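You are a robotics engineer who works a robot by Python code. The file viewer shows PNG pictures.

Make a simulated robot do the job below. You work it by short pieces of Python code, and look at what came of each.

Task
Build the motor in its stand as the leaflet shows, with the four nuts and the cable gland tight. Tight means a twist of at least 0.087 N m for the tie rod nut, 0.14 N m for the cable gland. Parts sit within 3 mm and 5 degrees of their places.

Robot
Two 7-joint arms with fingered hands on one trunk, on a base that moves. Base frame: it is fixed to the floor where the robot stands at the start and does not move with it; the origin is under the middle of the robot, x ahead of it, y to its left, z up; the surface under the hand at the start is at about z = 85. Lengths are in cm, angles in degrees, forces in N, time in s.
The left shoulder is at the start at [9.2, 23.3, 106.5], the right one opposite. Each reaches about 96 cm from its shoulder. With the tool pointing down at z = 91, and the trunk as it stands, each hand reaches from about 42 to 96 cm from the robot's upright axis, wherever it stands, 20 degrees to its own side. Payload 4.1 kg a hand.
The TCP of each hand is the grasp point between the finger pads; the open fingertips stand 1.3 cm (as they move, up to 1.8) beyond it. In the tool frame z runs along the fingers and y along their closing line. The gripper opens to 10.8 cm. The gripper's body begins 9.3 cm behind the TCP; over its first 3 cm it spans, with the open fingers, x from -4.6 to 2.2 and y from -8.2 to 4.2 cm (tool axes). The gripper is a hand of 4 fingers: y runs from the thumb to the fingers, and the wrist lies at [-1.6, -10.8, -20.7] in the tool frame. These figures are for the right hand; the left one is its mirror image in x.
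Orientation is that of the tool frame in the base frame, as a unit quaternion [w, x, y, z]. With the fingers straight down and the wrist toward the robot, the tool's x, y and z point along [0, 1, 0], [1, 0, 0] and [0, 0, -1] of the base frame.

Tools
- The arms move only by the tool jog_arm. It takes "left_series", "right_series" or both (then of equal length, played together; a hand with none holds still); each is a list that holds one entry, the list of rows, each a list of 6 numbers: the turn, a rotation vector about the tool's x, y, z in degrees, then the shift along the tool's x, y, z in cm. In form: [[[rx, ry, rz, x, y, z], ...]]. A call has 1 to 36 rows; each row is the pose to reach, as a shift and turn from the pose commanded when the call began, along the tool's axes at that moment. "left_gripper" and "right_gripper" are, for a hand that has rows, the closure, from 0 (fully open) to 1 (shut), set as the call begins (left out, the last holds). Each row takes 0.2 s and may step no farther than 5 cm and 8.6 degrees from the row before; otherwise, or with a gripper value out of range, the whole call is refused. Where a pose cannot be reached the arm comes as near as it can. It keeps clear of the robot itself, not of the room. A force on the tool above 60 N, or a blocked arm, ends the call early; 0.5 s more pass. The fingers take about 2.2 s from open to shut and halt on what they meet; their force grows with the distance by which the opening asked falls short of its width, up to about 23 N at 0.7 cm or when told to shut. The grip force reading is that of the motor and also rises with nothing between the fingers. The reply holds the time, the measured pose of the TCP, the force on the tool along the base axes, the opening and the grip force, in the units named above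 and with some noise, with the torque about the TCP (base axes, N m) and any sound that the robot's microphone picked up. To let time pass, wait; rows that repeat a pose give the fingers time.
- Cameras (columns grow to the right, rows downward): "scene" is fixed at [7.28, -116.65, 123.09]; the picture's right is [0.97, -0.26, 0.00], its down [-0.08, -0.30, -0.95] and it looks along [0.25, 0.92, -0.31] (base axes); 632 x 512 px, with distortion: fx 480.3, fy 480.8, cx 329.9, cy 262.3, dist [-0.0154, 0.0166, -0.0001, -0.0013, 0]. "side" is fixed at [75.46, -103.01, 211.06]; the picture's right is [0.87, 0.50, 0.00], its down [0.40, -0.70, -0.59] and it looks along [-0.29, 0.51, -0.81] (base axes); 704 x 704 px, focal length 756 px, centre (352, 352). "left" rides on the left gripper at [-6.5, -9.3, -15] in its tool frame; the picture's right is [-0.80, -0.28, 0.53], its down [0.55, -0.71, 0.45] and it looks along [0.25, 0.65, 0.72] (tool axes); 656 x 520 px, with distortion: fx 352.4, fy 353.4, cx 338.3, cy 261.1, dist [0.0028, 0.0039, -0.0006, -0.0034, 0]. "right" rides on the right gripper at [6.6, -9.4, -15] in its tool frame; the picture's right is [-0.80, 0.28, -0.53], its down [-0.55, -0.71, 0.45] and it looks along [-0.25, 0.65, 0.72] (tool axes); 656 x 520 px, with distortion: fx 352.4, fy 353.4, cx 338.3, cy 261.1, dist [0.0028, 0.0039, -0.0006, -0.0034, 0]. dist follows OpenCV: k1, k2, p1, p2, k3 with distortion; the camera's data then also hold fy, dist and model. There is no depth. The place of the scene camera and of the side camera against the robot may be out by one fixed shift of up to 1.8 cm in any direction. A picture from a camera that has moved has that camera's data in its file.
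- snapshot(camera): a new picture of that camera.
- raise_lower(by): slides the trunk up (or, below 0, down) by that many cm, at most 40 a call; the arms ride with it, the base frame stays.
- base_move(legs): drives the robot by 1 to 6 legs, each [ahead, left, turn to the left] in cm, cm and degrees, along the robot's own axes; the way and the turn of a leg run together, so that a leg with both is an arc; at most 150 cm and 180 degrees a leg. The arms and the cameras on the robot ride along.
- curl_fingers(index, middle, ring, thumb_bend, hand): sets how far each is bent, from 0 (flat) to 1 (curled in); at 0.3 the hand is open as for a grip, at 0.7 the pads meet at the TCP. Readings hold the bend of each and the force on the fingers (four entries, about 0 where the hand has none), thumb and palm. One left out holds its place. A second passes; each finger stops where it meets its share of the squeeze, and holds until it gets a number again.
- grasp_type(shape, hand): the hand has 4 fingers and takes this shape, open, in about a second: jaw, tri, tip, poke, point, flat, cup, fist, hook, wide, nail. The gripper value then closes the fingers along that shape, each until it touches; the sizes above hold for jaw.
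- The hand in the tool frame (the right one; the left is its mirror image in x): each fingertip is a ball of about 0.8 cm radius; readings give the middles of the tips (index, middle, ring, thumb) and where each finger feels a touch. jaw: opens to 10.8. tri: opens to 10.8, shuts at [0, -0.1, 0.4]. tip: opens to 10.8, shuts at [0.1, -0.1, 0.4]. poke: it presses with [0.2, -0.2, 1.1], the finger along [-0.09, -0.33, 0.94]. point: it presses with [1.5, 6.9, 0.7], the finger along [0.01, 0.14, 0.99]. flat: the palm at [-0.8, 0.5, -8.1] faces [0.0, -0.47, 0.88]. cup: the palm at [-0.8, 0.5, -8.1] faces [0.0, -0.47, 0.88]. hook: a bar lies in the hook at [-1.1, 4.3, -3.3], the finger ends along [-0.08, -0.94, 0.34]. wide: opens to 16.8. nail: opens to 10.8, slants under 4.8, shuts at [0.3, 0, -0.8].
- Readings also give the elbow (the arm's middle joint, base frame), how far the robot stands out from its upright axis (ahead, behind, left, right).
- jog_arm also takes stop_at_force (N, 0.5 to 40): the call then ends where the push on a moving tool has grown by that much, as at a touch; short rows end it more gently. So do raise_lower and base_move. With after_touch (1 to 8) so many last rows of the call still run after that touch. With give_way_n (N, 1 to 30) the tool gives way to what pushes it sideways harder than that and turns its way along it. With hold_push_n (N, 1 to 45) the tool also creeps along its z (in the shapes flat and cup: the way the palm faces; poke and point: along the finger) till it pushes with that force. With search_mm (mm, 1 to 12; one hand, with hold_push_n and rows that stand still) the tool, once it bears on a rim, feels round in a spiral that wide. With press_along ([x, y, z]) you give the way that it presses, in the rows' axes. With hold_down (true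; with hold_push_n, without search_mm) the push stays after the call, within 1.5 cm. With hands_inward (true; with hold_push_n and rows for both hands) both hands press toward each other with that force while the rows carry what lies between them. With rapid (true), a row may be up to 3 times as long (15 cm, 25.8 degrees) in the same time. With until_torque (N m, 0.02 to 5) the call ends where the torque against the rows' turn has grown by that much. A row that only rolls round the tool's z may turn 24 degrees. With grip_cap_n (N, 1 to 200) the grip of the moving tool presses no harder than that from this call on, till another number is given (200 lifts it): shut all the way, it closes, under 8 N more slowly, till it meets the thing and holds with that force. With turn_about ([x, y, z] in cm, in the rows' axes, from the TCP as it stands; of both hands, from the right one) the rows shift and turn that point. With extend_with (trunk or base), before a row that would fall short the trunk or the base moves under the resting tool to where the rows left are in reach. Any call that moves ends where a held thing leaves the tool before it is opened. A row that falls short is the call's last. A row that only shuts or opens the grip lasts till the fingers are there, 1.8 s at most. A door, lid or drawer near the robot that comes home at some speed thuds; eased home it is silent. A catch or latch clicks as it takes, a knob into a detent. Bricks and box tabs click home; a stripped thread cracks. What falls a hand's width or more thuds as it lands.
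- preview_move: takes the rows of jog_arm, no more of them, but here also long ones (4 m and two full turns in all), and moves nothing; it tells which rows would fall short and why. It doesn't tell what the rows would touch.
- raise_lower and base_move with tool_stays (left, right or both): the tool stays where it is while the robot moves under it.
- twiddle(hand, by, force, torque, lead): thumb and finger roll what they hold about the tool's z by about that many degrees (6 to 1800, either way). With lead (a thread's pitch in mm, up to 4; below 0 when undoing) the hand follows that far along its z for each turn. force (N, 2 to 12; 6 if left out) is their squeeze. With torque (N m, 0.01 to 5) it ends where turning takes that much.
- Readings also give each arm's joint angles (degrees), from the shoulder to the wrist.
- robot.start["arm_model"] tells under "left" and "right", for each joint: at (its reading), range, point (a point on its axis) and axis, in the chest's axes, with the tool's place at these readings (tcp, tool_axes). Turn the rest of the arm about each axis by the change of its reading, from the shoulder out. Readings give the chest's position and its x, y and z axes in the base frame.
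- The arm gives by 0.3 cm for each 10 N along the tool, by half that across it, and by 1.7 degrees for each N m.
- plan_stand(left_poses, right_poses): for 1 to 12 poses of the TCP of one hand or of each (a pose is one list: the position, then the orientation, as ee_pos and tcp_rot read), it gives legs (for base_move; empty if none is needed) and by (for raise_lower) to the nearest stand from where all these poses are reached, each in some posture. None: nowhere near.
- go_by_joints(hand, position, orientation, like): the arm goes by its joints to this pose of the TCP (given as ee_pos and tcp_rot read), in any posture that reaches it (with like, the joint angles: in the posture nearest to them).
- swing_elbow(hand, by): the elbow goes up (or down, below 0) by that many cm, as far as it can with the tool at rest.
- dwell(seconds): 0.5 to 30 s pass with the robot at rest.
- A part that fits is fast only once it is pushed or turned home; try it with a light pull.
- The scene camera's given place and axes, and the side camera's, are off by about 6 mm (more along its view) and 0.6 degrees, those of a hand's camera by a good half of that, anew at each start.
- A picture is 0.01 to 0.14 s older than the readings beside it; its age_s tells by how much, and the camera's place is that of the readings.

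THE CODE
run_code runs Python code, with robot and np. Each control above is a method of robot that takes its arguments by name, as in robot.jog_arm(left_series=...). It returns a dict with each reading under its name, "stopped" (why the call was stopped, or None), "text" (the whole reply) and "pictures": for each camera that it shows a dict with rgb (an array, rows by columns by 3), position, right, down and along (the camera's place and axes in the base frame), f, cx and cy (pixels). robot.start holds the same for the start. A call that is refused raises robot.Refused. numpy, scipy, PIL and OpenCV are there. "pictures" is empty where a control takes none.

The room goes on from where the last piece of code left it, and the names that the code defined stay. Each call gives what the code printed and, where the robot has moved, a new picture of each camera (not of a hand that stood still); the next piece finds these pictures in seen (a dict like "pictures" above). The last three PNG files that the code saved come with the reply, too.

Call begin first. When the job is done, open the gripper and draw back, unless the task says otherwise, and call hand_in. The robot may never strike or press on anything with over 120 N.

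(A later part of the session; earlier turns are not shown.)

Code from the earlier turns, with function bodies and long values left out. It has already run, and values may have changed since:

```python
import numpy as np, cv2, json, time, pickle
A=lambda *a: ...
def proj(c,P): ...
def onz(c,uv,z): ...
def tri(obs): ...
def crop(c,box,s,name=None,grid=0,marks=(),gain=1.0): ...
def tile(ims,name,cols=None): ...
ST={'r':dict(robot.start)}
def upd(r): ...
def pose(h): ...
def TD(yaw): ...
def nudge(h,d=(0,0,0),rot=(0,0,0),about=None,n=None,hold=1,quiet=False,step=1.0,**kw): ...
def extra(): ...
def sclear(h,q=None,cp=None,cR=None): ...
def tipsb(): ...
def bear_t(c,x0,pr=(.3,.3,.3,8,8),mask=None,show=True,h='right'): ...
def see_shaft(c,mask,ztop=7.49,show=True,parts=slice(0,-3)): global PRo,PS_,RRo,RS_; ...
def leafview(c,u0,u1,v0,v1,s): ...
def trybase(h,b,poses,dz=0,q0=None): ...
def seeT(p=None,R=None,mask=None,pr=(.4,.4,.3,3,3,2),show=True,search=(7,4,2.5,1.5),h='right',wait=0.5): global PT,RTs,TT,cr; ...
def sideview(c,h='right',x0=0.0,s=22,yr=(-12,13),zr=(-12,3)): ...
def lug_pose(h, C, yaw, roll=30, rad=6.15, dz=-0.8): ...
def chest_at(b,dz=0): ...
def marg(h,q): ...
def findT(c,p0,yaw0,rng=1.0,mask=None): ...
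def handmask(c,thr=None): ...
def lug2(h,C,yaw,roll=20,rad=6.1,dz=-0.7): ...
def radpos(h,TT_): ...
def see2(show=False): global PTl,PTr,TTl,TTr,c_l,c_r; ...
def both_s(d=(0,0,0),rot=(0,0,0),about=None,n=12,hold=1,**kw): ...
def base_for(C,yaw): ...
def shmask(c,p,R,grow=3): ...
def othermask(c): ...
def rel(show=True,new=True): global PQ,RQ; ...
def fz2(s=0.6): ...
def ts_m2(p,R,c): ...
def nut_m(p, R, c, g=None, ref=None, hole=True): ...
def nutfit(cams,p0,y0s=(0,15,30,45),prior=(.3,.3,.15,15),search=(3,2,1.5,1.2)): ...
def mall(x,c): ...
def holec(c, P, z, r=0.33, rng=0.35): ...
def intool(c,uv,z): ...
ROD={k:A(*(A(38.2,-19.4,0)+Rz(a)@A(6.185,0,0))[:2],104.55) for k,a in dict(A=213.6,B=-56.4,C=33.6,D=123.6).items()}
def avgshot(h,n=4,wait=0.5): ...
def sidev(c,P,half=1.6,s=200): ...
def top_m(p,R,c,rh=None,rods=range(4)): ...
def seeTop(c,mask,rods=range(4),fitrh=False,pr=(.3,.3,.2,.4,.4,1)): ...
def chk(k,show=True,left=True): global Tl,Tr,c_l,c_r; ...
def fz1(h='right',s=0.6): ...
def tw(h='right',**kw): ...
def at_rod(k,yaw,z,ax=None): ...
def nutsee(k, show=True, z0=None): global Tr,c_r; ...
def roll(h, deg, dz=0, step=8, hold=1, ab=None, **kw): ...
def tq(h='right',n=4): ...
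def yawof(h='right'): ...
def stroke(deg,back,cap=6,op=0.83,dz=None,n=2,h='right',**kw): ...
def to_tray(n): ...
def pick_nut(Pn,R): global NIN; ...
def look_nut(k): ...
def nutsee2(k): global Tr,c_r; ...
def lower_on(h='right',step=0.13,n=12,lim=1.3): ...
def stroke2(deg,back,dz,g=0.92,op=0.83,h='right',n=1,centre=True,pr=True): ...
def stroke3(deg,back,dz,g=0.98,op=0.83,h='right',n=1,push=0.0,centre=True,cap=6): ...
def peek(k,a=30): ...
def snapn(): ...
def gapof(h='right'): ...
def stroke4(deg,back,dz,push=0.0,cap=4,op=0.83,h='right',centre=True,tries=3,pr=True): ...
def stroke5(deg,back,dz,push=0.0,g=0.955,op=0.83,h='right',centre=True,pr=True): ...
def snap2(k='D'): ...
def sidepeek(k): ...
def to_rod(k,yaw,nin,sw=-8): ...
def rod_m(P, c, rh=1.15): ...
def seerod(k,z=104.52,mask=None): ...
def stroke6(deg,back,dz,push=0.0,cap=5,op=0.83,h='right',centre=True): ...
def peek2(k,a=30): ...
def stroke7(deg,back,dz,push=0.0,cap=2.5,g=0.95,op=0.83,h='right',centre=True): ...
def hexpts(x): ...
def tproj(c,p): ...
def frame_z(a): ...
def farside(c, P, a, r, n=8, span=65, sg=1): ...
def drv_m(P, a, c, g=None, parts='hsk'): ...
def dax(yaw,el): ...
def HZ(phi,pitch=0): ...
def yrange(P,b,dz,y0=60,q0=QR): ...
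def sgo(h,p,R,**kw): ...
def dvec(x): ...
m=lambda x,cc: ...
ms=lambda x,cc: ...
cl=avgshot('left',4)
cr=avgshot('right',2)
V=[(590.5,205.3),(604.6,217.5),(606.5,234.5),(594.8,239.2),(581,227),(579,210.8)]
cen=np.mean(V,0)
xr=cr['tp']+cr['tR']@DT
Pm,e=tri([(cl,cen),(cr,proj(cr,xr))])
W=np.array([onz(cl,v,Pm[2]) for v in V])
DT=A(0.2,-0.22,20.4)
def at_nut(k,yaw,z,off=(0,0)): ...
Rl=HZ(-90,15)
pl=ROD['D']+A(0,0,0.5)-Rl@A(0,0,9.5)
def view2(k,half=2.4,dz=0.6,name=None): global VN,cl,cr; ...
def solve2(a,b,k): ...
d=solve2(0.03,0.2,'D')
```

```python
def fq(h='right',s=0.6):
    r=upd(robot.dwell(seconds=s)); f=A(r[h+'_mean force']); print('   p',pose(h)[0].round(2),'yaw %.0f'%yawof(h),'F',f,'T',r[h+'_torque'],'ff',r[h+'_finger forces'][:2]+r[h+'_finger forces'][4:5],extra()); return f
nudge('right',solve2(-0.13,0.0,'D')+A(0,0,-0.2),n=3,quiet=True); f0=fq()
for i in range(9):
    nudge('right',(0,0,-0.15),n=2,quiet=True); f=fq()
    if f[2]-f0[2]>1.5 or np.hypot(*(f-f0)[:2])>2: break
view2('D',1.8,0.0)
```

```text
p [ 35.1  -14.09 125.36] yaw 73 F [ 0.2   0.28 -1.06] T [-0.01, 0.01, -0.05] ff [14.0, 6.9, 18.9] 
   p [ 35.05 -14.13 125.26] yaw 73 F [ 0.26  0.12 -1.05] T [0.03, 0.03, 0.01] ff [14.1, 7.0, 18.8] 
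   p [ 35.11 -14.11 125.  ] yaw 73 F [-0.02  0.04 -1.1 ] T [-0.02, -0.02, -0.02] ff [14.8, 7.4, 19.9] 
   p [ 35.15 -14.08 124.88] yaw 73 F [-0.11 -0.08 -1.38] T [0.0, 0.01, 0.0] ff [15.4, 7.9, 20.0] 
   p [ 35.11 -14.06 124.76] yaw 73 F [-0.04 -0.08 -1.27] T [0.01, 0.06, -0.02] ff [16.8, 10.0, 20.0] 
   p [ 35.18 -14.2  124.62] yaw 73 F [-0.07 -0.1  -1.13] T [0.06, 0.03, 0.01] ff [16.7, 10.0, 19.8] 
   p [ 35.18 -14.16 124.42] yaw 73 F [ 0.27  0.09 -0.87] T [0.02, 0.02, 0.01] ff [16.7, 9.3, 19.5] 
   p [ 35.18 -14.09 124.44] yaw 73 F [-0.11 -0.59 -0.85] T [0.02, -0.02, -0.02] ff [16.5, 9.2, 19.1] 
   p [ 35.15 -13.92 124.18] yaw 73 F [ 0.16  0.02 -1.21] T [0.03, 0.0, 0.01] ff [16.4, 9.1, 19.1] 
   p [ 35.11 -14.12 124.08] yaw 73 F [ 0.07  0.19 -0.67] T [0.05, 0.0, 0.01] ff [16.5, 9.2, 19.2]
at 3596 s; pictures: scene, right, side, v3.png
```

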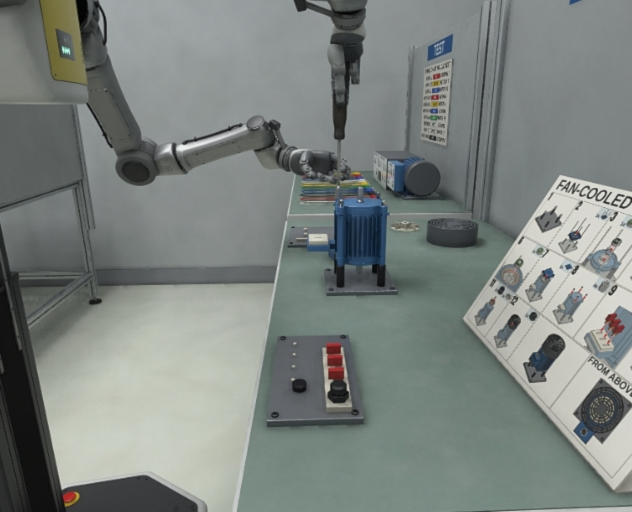

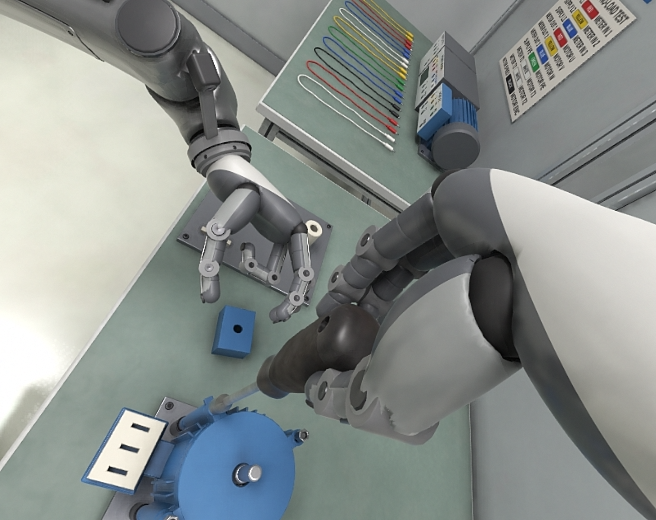

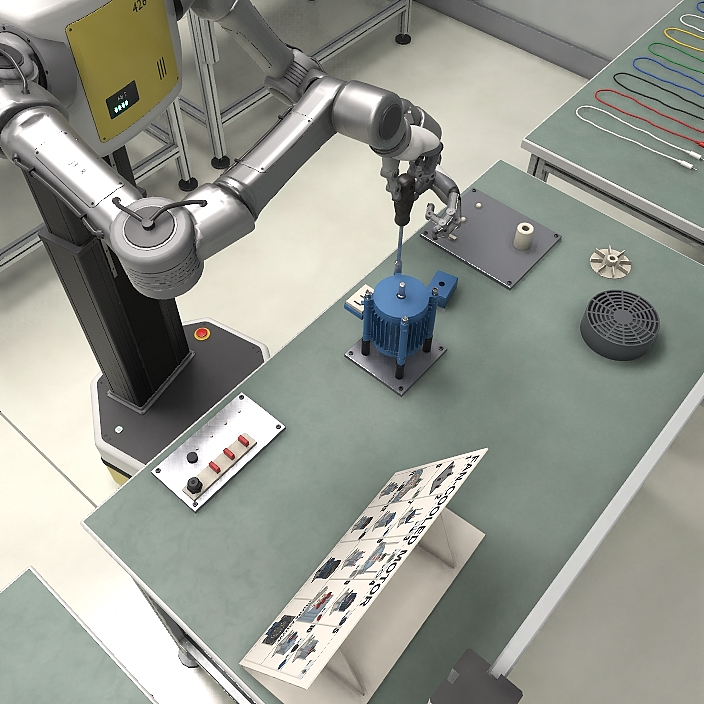

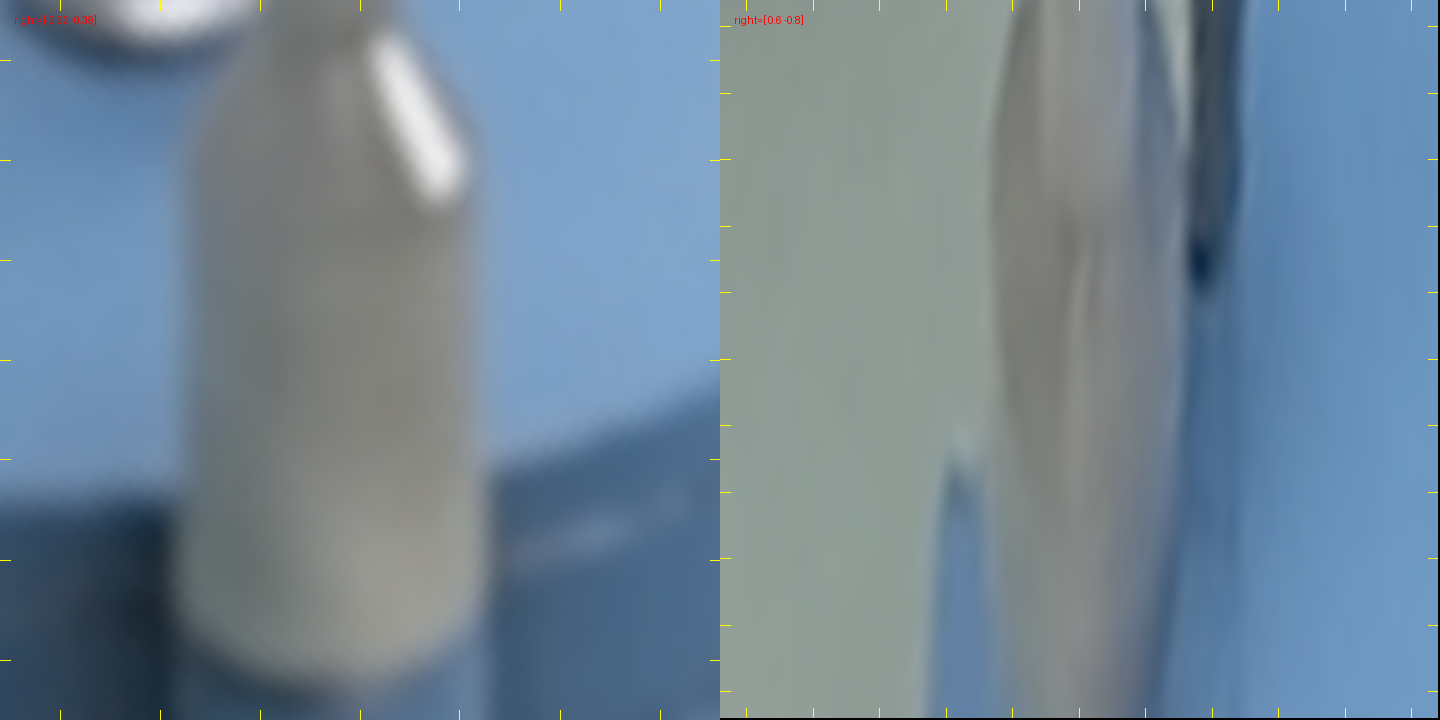

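```python
def Tz(n=4,h='right'):
    T,F=tq(h,n); p,R=pose(h); r=ST['r']
    ax=p+R@A(DT[0],DT[1],0); Ta=T-np.cross((ax-p)/100,F)
    print('   yaw %.1f z %.2f  Tz %.3f  Txy'%(yawof(h),p[2],Ta[2]),T[:2].round(2),'F',F.round(1),'ff',r[h+'_finger forces'][:2]+r[h+'_finger forces'][4:5],extra()); return Ta[2],F
AB=A(DT[0],DT[1],0)
Tz(8)
for i in range(5):
    roll('right',12,0.0,step=4,ab=AB); t,F=Tz(4)
    if t>0.1 or np.linalg.norm(F)>4: break
view2('D',1.8,0.0)
```

```text
yaw 72.6 z 124.08  Tz -0.011  Txy [0.02 0.  ] F [-0.   0.1 -1. ] ff [15.9, 7.5, 18.9] 
   yaw 61.0 z 123.88  Tz 0.013  Txy [ 0.03 -0.02] F [0.1 0.3 1.2] ff [16.4, 8.4, 18.8] 
   yaw 48.8 z 124.05  Tz 0.018  Txy [ 0.02 -0.01] F [0.  0.2 0.1] ff [16.1, 8.3, 18.6] 
   yaw 36.7 z 123.90  Tz -0.016  Txy [-0.03 -0.02] F [ 0.1 -0.2  0. ] ff [14.4, 7.3, 18.6] 
   yaw 25.0 z 124.00  Tz 0.003  Txy [-0.01  0.01] F [-0.   0.1  0.1] ff [14.2, 7.2, 18.2] 
   yaw 12.8 z 123.96  Tz 0.004  Txy [-0.01  0.02] F [-0.4 -0.   0.2] ff [14.2, 7.4, 18.0]
at 3618 s; pictures: scene, right, side, v4.png
```

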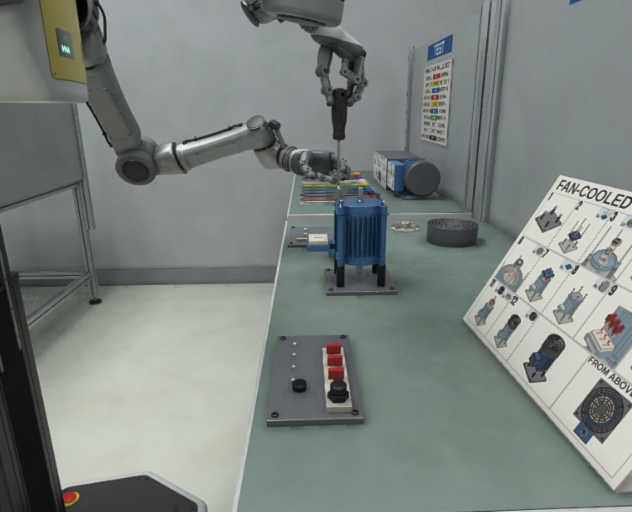

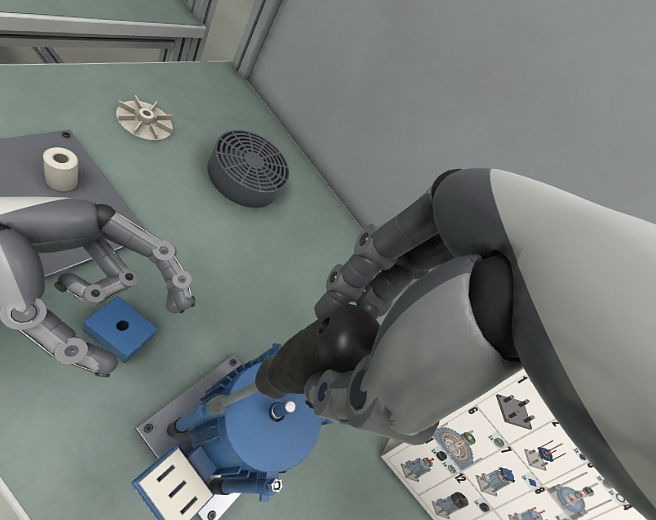

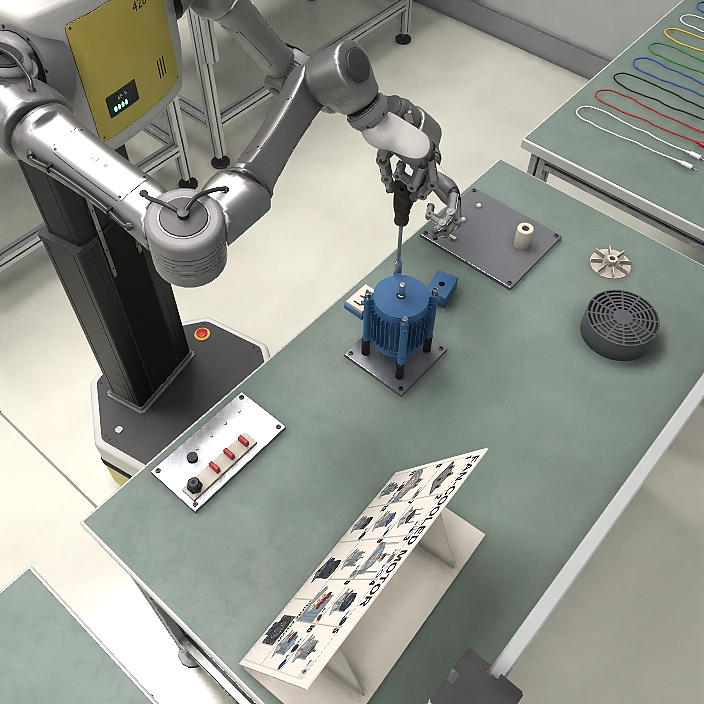

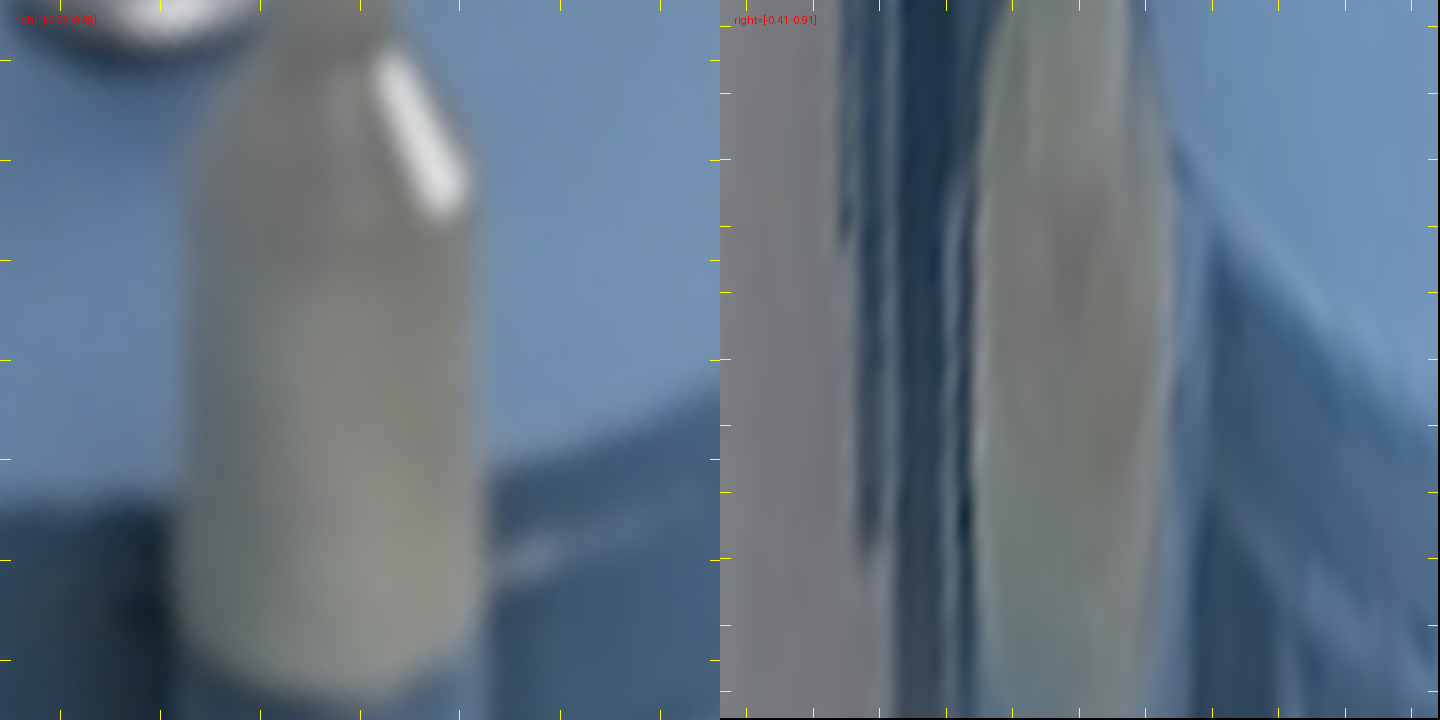

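```python
roll('right',15,0.0,step=5,ab=AB); Tz(3)
nudge('right',(0,0,1.6),step=0.4,quiet=True); fq()
roll('right',-120,0.0,step=12,ab=AB); fq(); print(ST['r']['right_joint angles'])
view2('D',1.8,0.0)
```

```text
yaw -2.6 z 123.97  Tz -0.007  Txy [-0.02  0.  ] F [-0.2  0.  -0.2] ff [14.7, 7.8, 18.7] 
   p [ 35.19 -14.44 125.53] yaw -3 F [-0.08  0.   -1.13] T [0.0, -0.01, 0.03] ff [14.2, 7.6, 17.9] 
   p [ 35.   -14.01 125.49] yaw 118 F [-0.11  0.24 -1.03] T [0.0, -0.01, 0.0] ff [13.9, 7.8, 17.8] 
[81.0, 26.2, -54.8, 82.5, 109.2, -80.6, -47.6]
at 3627 s; pictures: scene, right, side, v5.png
```

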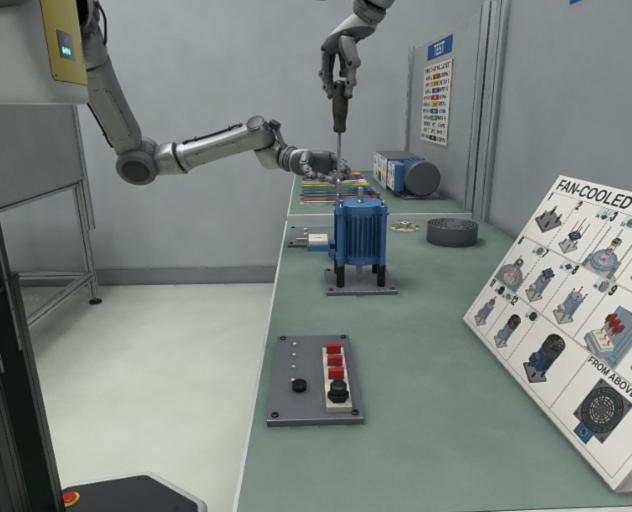

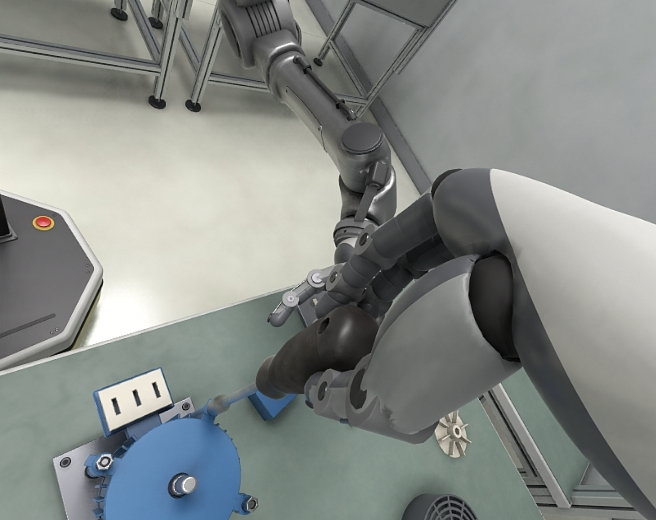

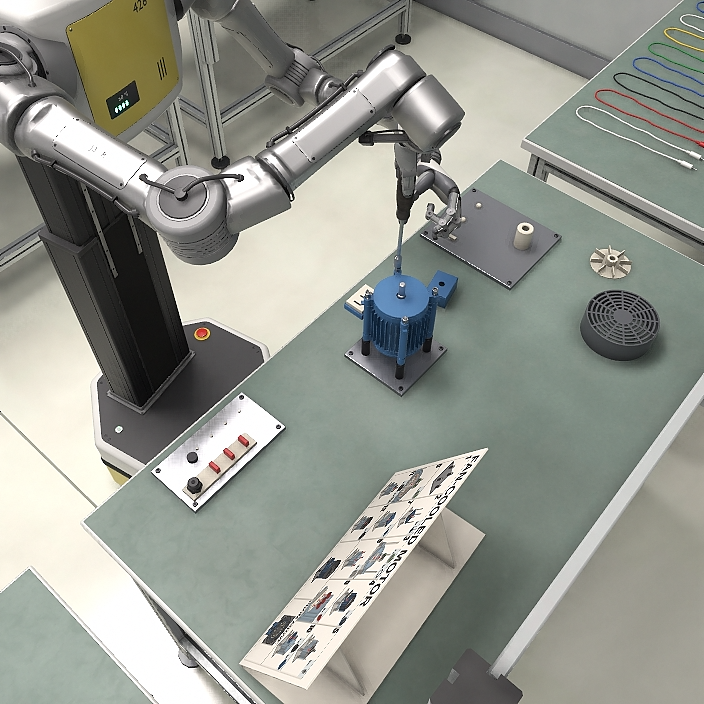

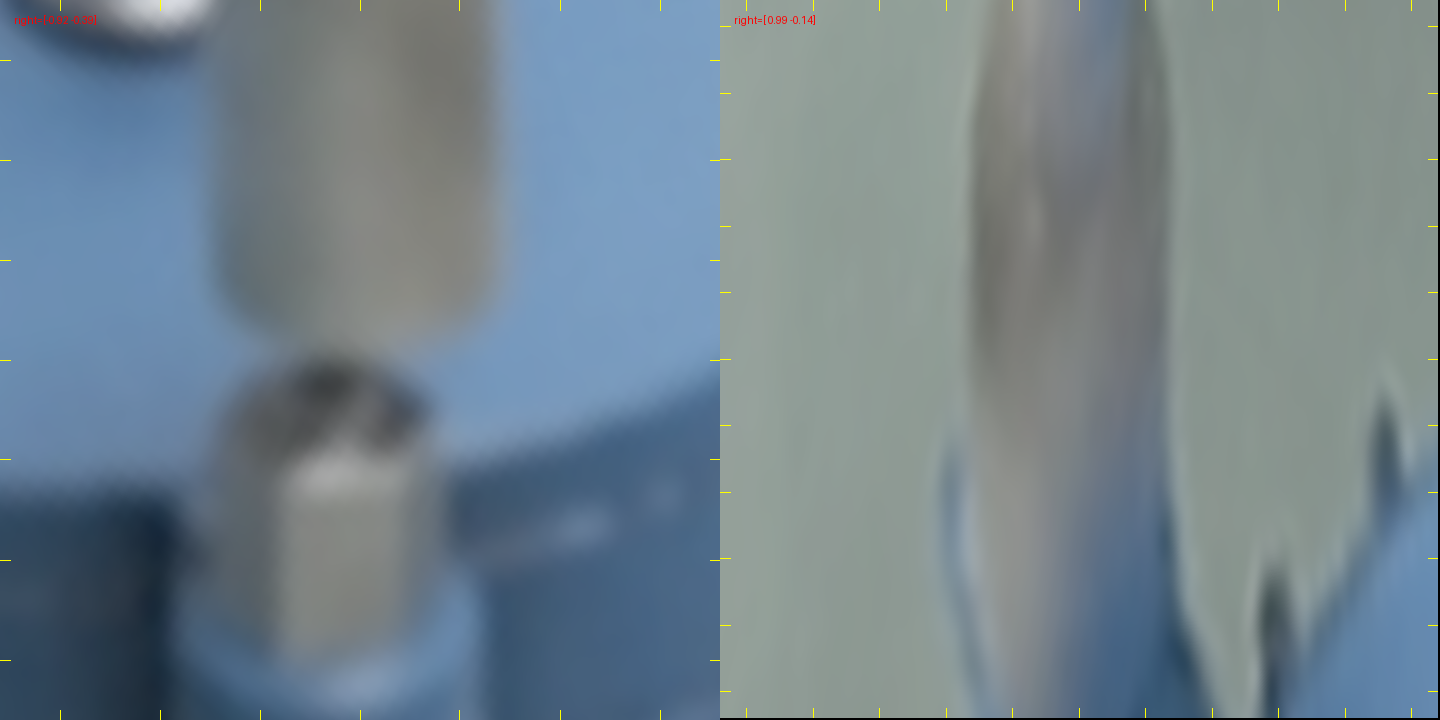

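```python
nudge('right',solve2(-0.08,0.0,'D')+A(0,0,-0.4),n=2,quiet=True); f0=fq()
for i in range(4):
    nudge('right',(0,0,-0.27),n=2,quiet=True); f=fq()
    if f[2]-f0[2]>1.5 or np.hypot(*(f-f0)[:2])>2: break
if f[2]-f0[2]<1.5:
    for i in range(8):
        roll('right',15,0.0,step=5,ab=AB); t,F=Tz(3)
        if t>0.1 or np.linalg.norm(F)>4: break
view2('D',1.8,0.0)
```

```text
p [ 35.15 -13.84 124.99] yaw 118 F [-0.17 -0.4  -1.09] T [0.04, 0.0, 0.01] ff [13.9, 7.9, 18.2] 
   p [ 34.98 -13.82 124.98] yaw 118 F [ 0.14 -0.41 -0.12] T [-0.02, 0.0, -0.01] ff [14.5, 8.3, 18.9] 
   p [ 34.93 -13.74 124.87] yaw 118 F [-0.64 -0.02  6.29] T [-0.04, 0.02, 0.01] ff [14.7, 8.0, 18.9]
at 3633 s; pictures: scene, right, side, v6.png
```

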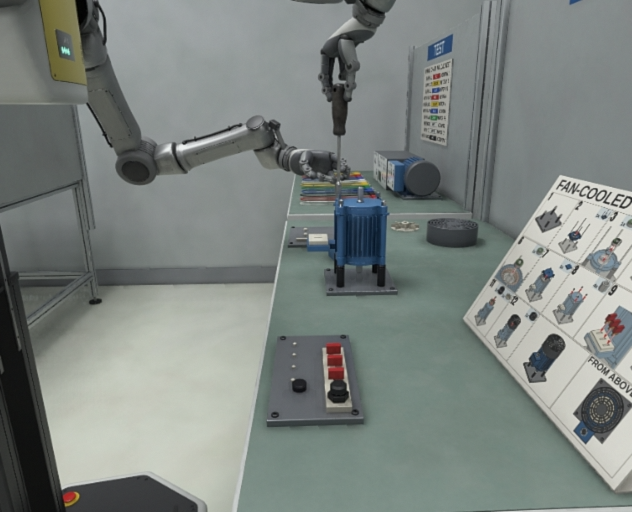

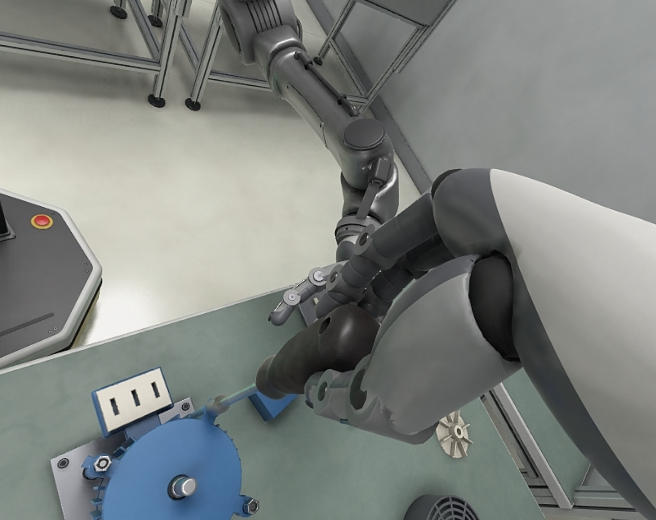

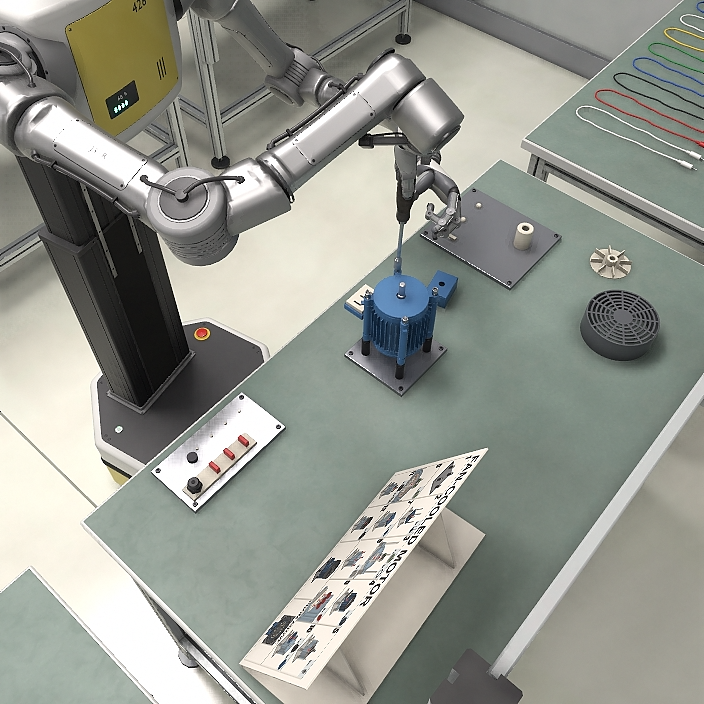

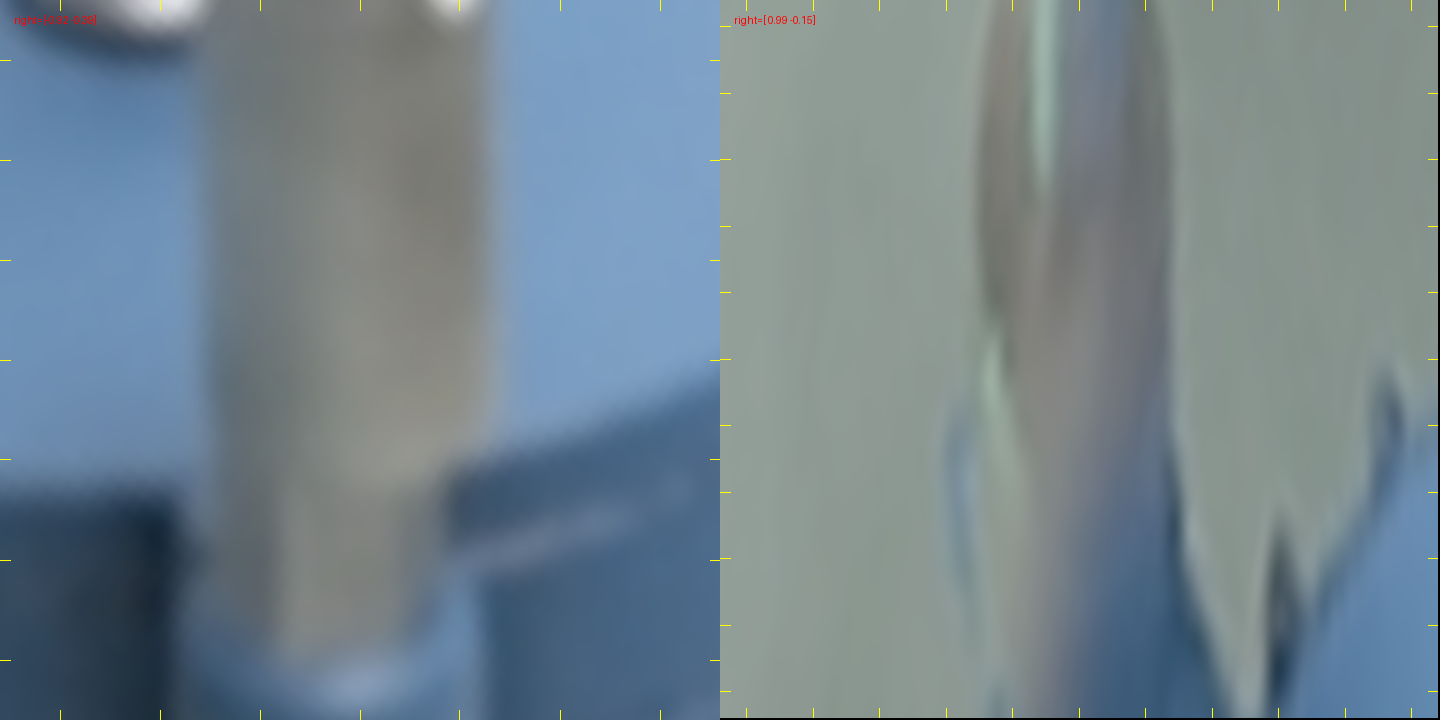

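```python
nudge('right',(0,0,0.9),step=0.3,quiet=True)
roll('right',60,0.0,step=12,ab=AB); fq()
nudge('right',(0,0,1.0),step=0.5,quiet=True)
view2('D',2.2,0.5)
```

```text
p [ 35.33 -14.04 125.53] yaw 58 F [ 0.09 -0.1  -1.12] T [-0.01, 0.02, 0.03] ff [15.3, 9.7, 19.1]
at 3638 s; pictures: scene, right, side, v0.png
```

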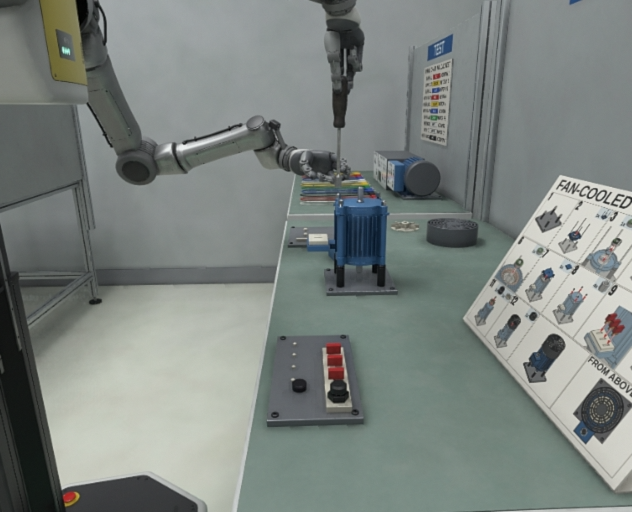

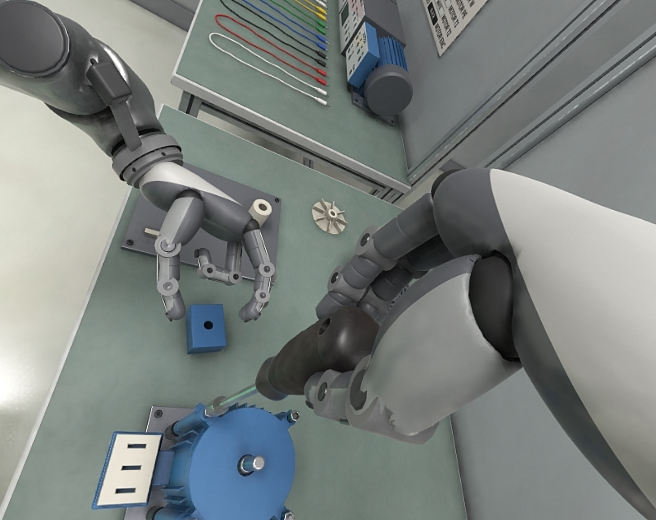

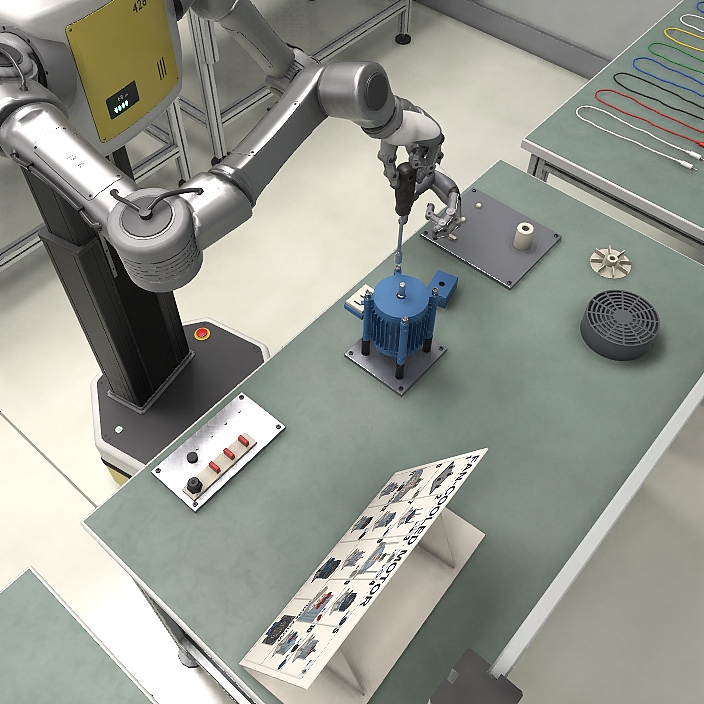

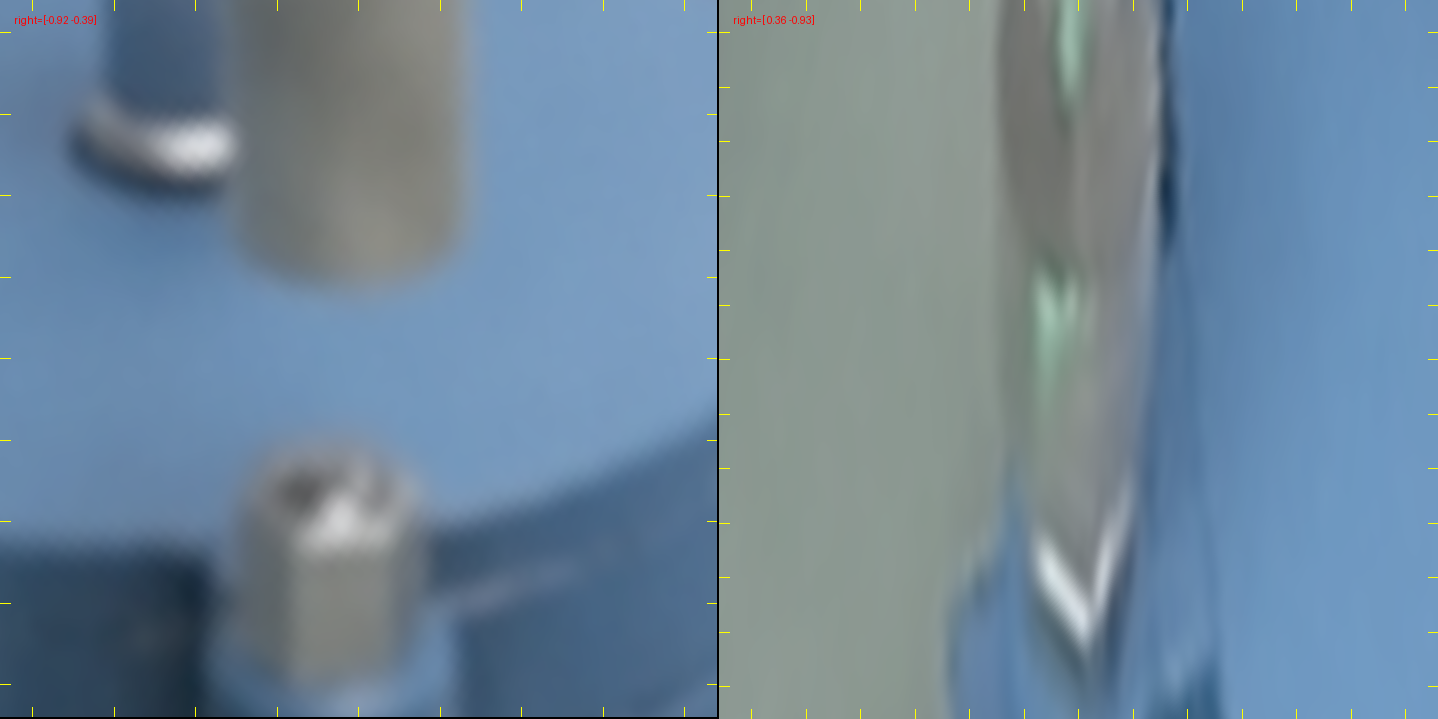

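```python
def down_on(zend,step=0.15,lim=1.5):
    f0=fq()
    while pose('right')[0][2]>zend:
        nudge('right',(0,0,-step),n=2,quiet=True); f=fq()
        if f[2]-f0[2]>lim or np.hypot(*(f-f0)[:2])>2: return False
    return True
nudge('right',solve2(-0.11,0.05,'D')+A(0,0,-1.3),step=0.3,quiet=True)
print(down_on(124.1))
view2('D',1.8,0.0)
```

```text
p [ 35.29 -14.09 125.31] yaw 58 F [ 0.19  0.2  -0.86] T [-0.01, -0.02, 0.01] ff [15.2, 9.6, 18.7] 
   p [ 35.36 -14.01 125.06] yaw 58 F [-0.16  0.44 -1.2 ] T [0.0, -0.02, 0.01] ff [15.0, 9.1, 18.9] 
   p [ 35.45 -14.03 124.91] yaw 58 F [-0.02  0.22 -0.71] T [0.02, -0.03, 0.02] ff [13.6, 8.5, 18.6] 
   p [ 35.47 -14.01 124.87] yaw 58 F [ 0.2  -0.39  3.86] T [0.01, -0.02, 0.0] ff [13.9, 8.7, 19.0] 
False
at 3646 s; pictures: scene, right, side, v1.png
```

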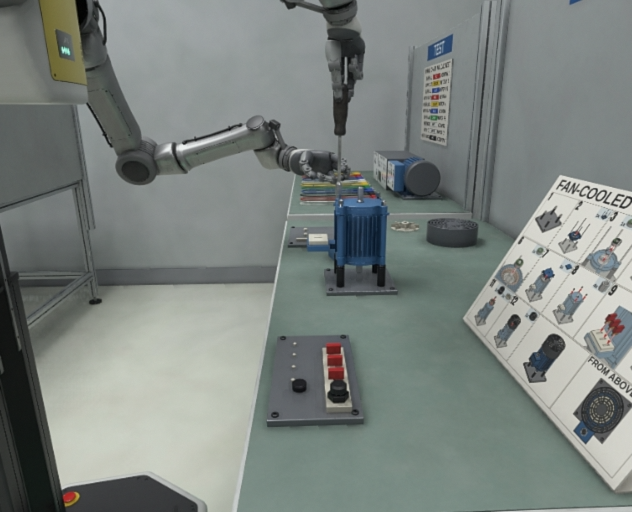

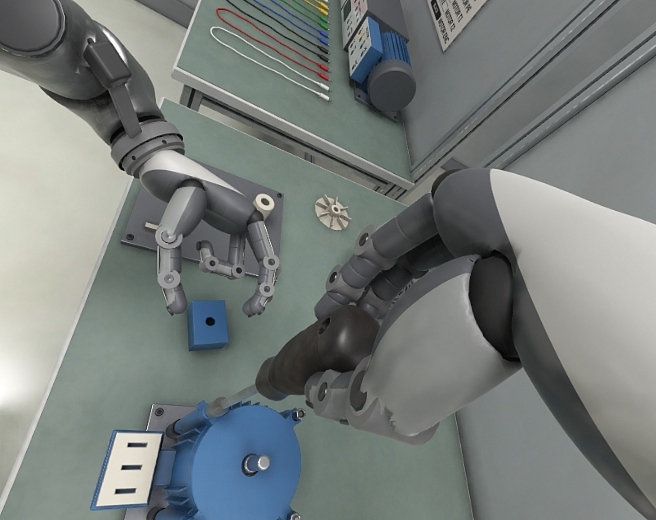

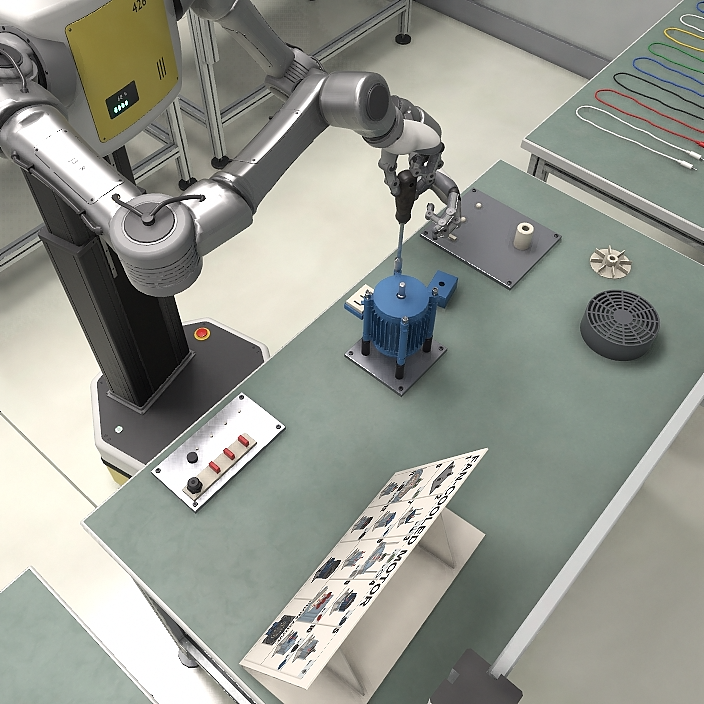

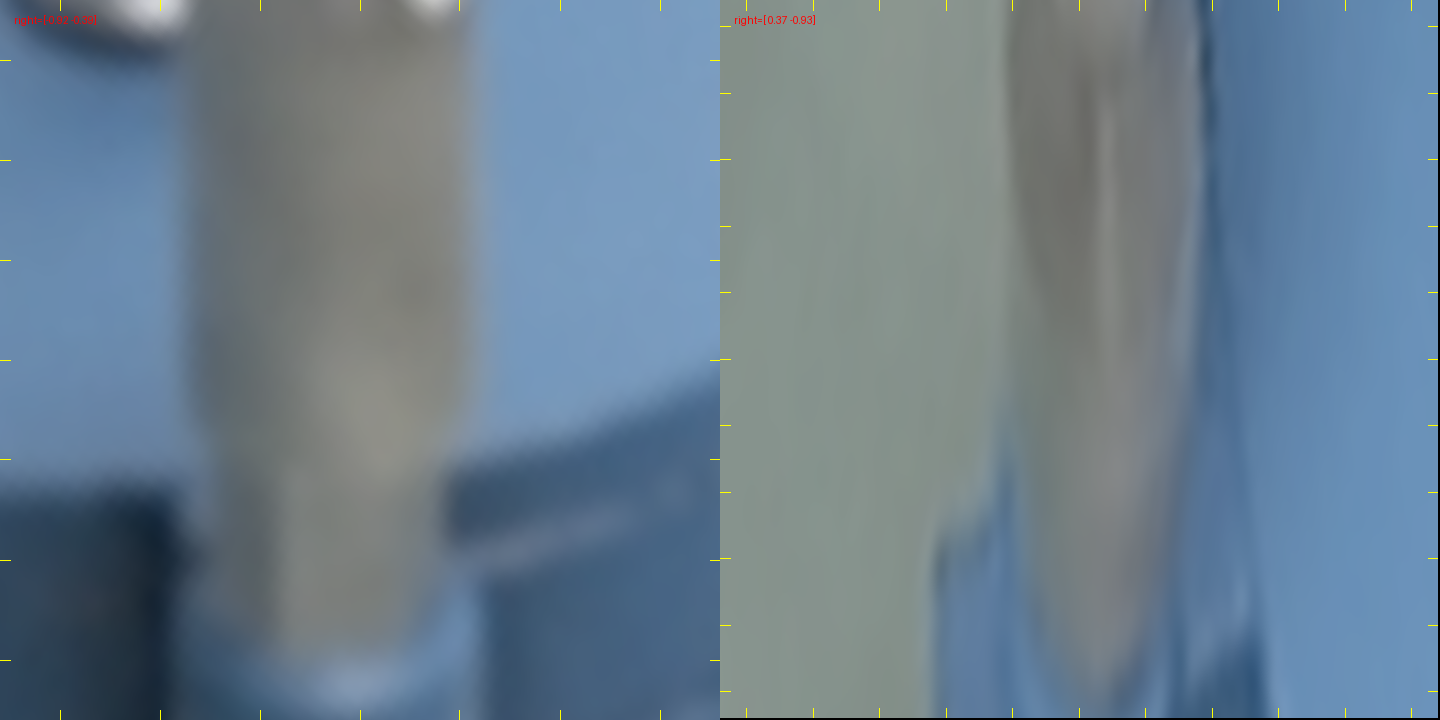

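```python
for i in range(8):
    roll('right',4,0.0,step=2,ab=AB); f=fq()
    if f[2]<0.5: break
view2('D',1.8,0.0)
```

```text
p [ 35.4  -14.03 124.88] yaw 54 F [ 0.14 -0.23  2.81] T [0.01, 0.0, 0.0] ff [14.0, 8.7, 19.1] 
   p [ 35.35 -14.03 124.84] yaw 50 F [-0.3   0.02  2.97] T [0.02, -0.03, 0.02] ff [14.1, 8.7, 19.1] 
   p [ 35.28 -14.12 124.82] yaw 46 F [0.14 0.32 2.92] T [0.03, -0.02, 0.0] ff [14.2, 9.3, 19.2] 
   p [ 35.28 -14.17 124.82] yaw 42 F [0.07 0.   2.5 ] T [-0.02, 0.01, 0.01] ff [14.3, 9.4, 19.2] 
   p [ 35.3  -14.16 124.82] yaw 38 F [-0.04 -0.45  2.65] T [0.04, 0.02, 0.01] ff [14.4, 9.5, 19.4] 
   p [ 35.3  -14.12 124.98] yaw 34 F [-0.01 -0.41  2.75] T [0.0, -0.04, 0.02] ff [14.4, 9.3, 19.3] 
   p [ 35.22 -14.14 124.81] yaw 30 F [ 0.1  -0.27  3.03] T [0.06, -0.05, -0.02] ff [14.4, 9.3, 19.4] 
   p [ 35.41 -14.12 124.85] yaw 26 F [ 0.04 -0.13  3.4 ] T [-0.01, -0.03, 0.02] ff [14.4, 9.5, 19.3]
at 3659 s; pictures: scene, right, side, v2.png
```

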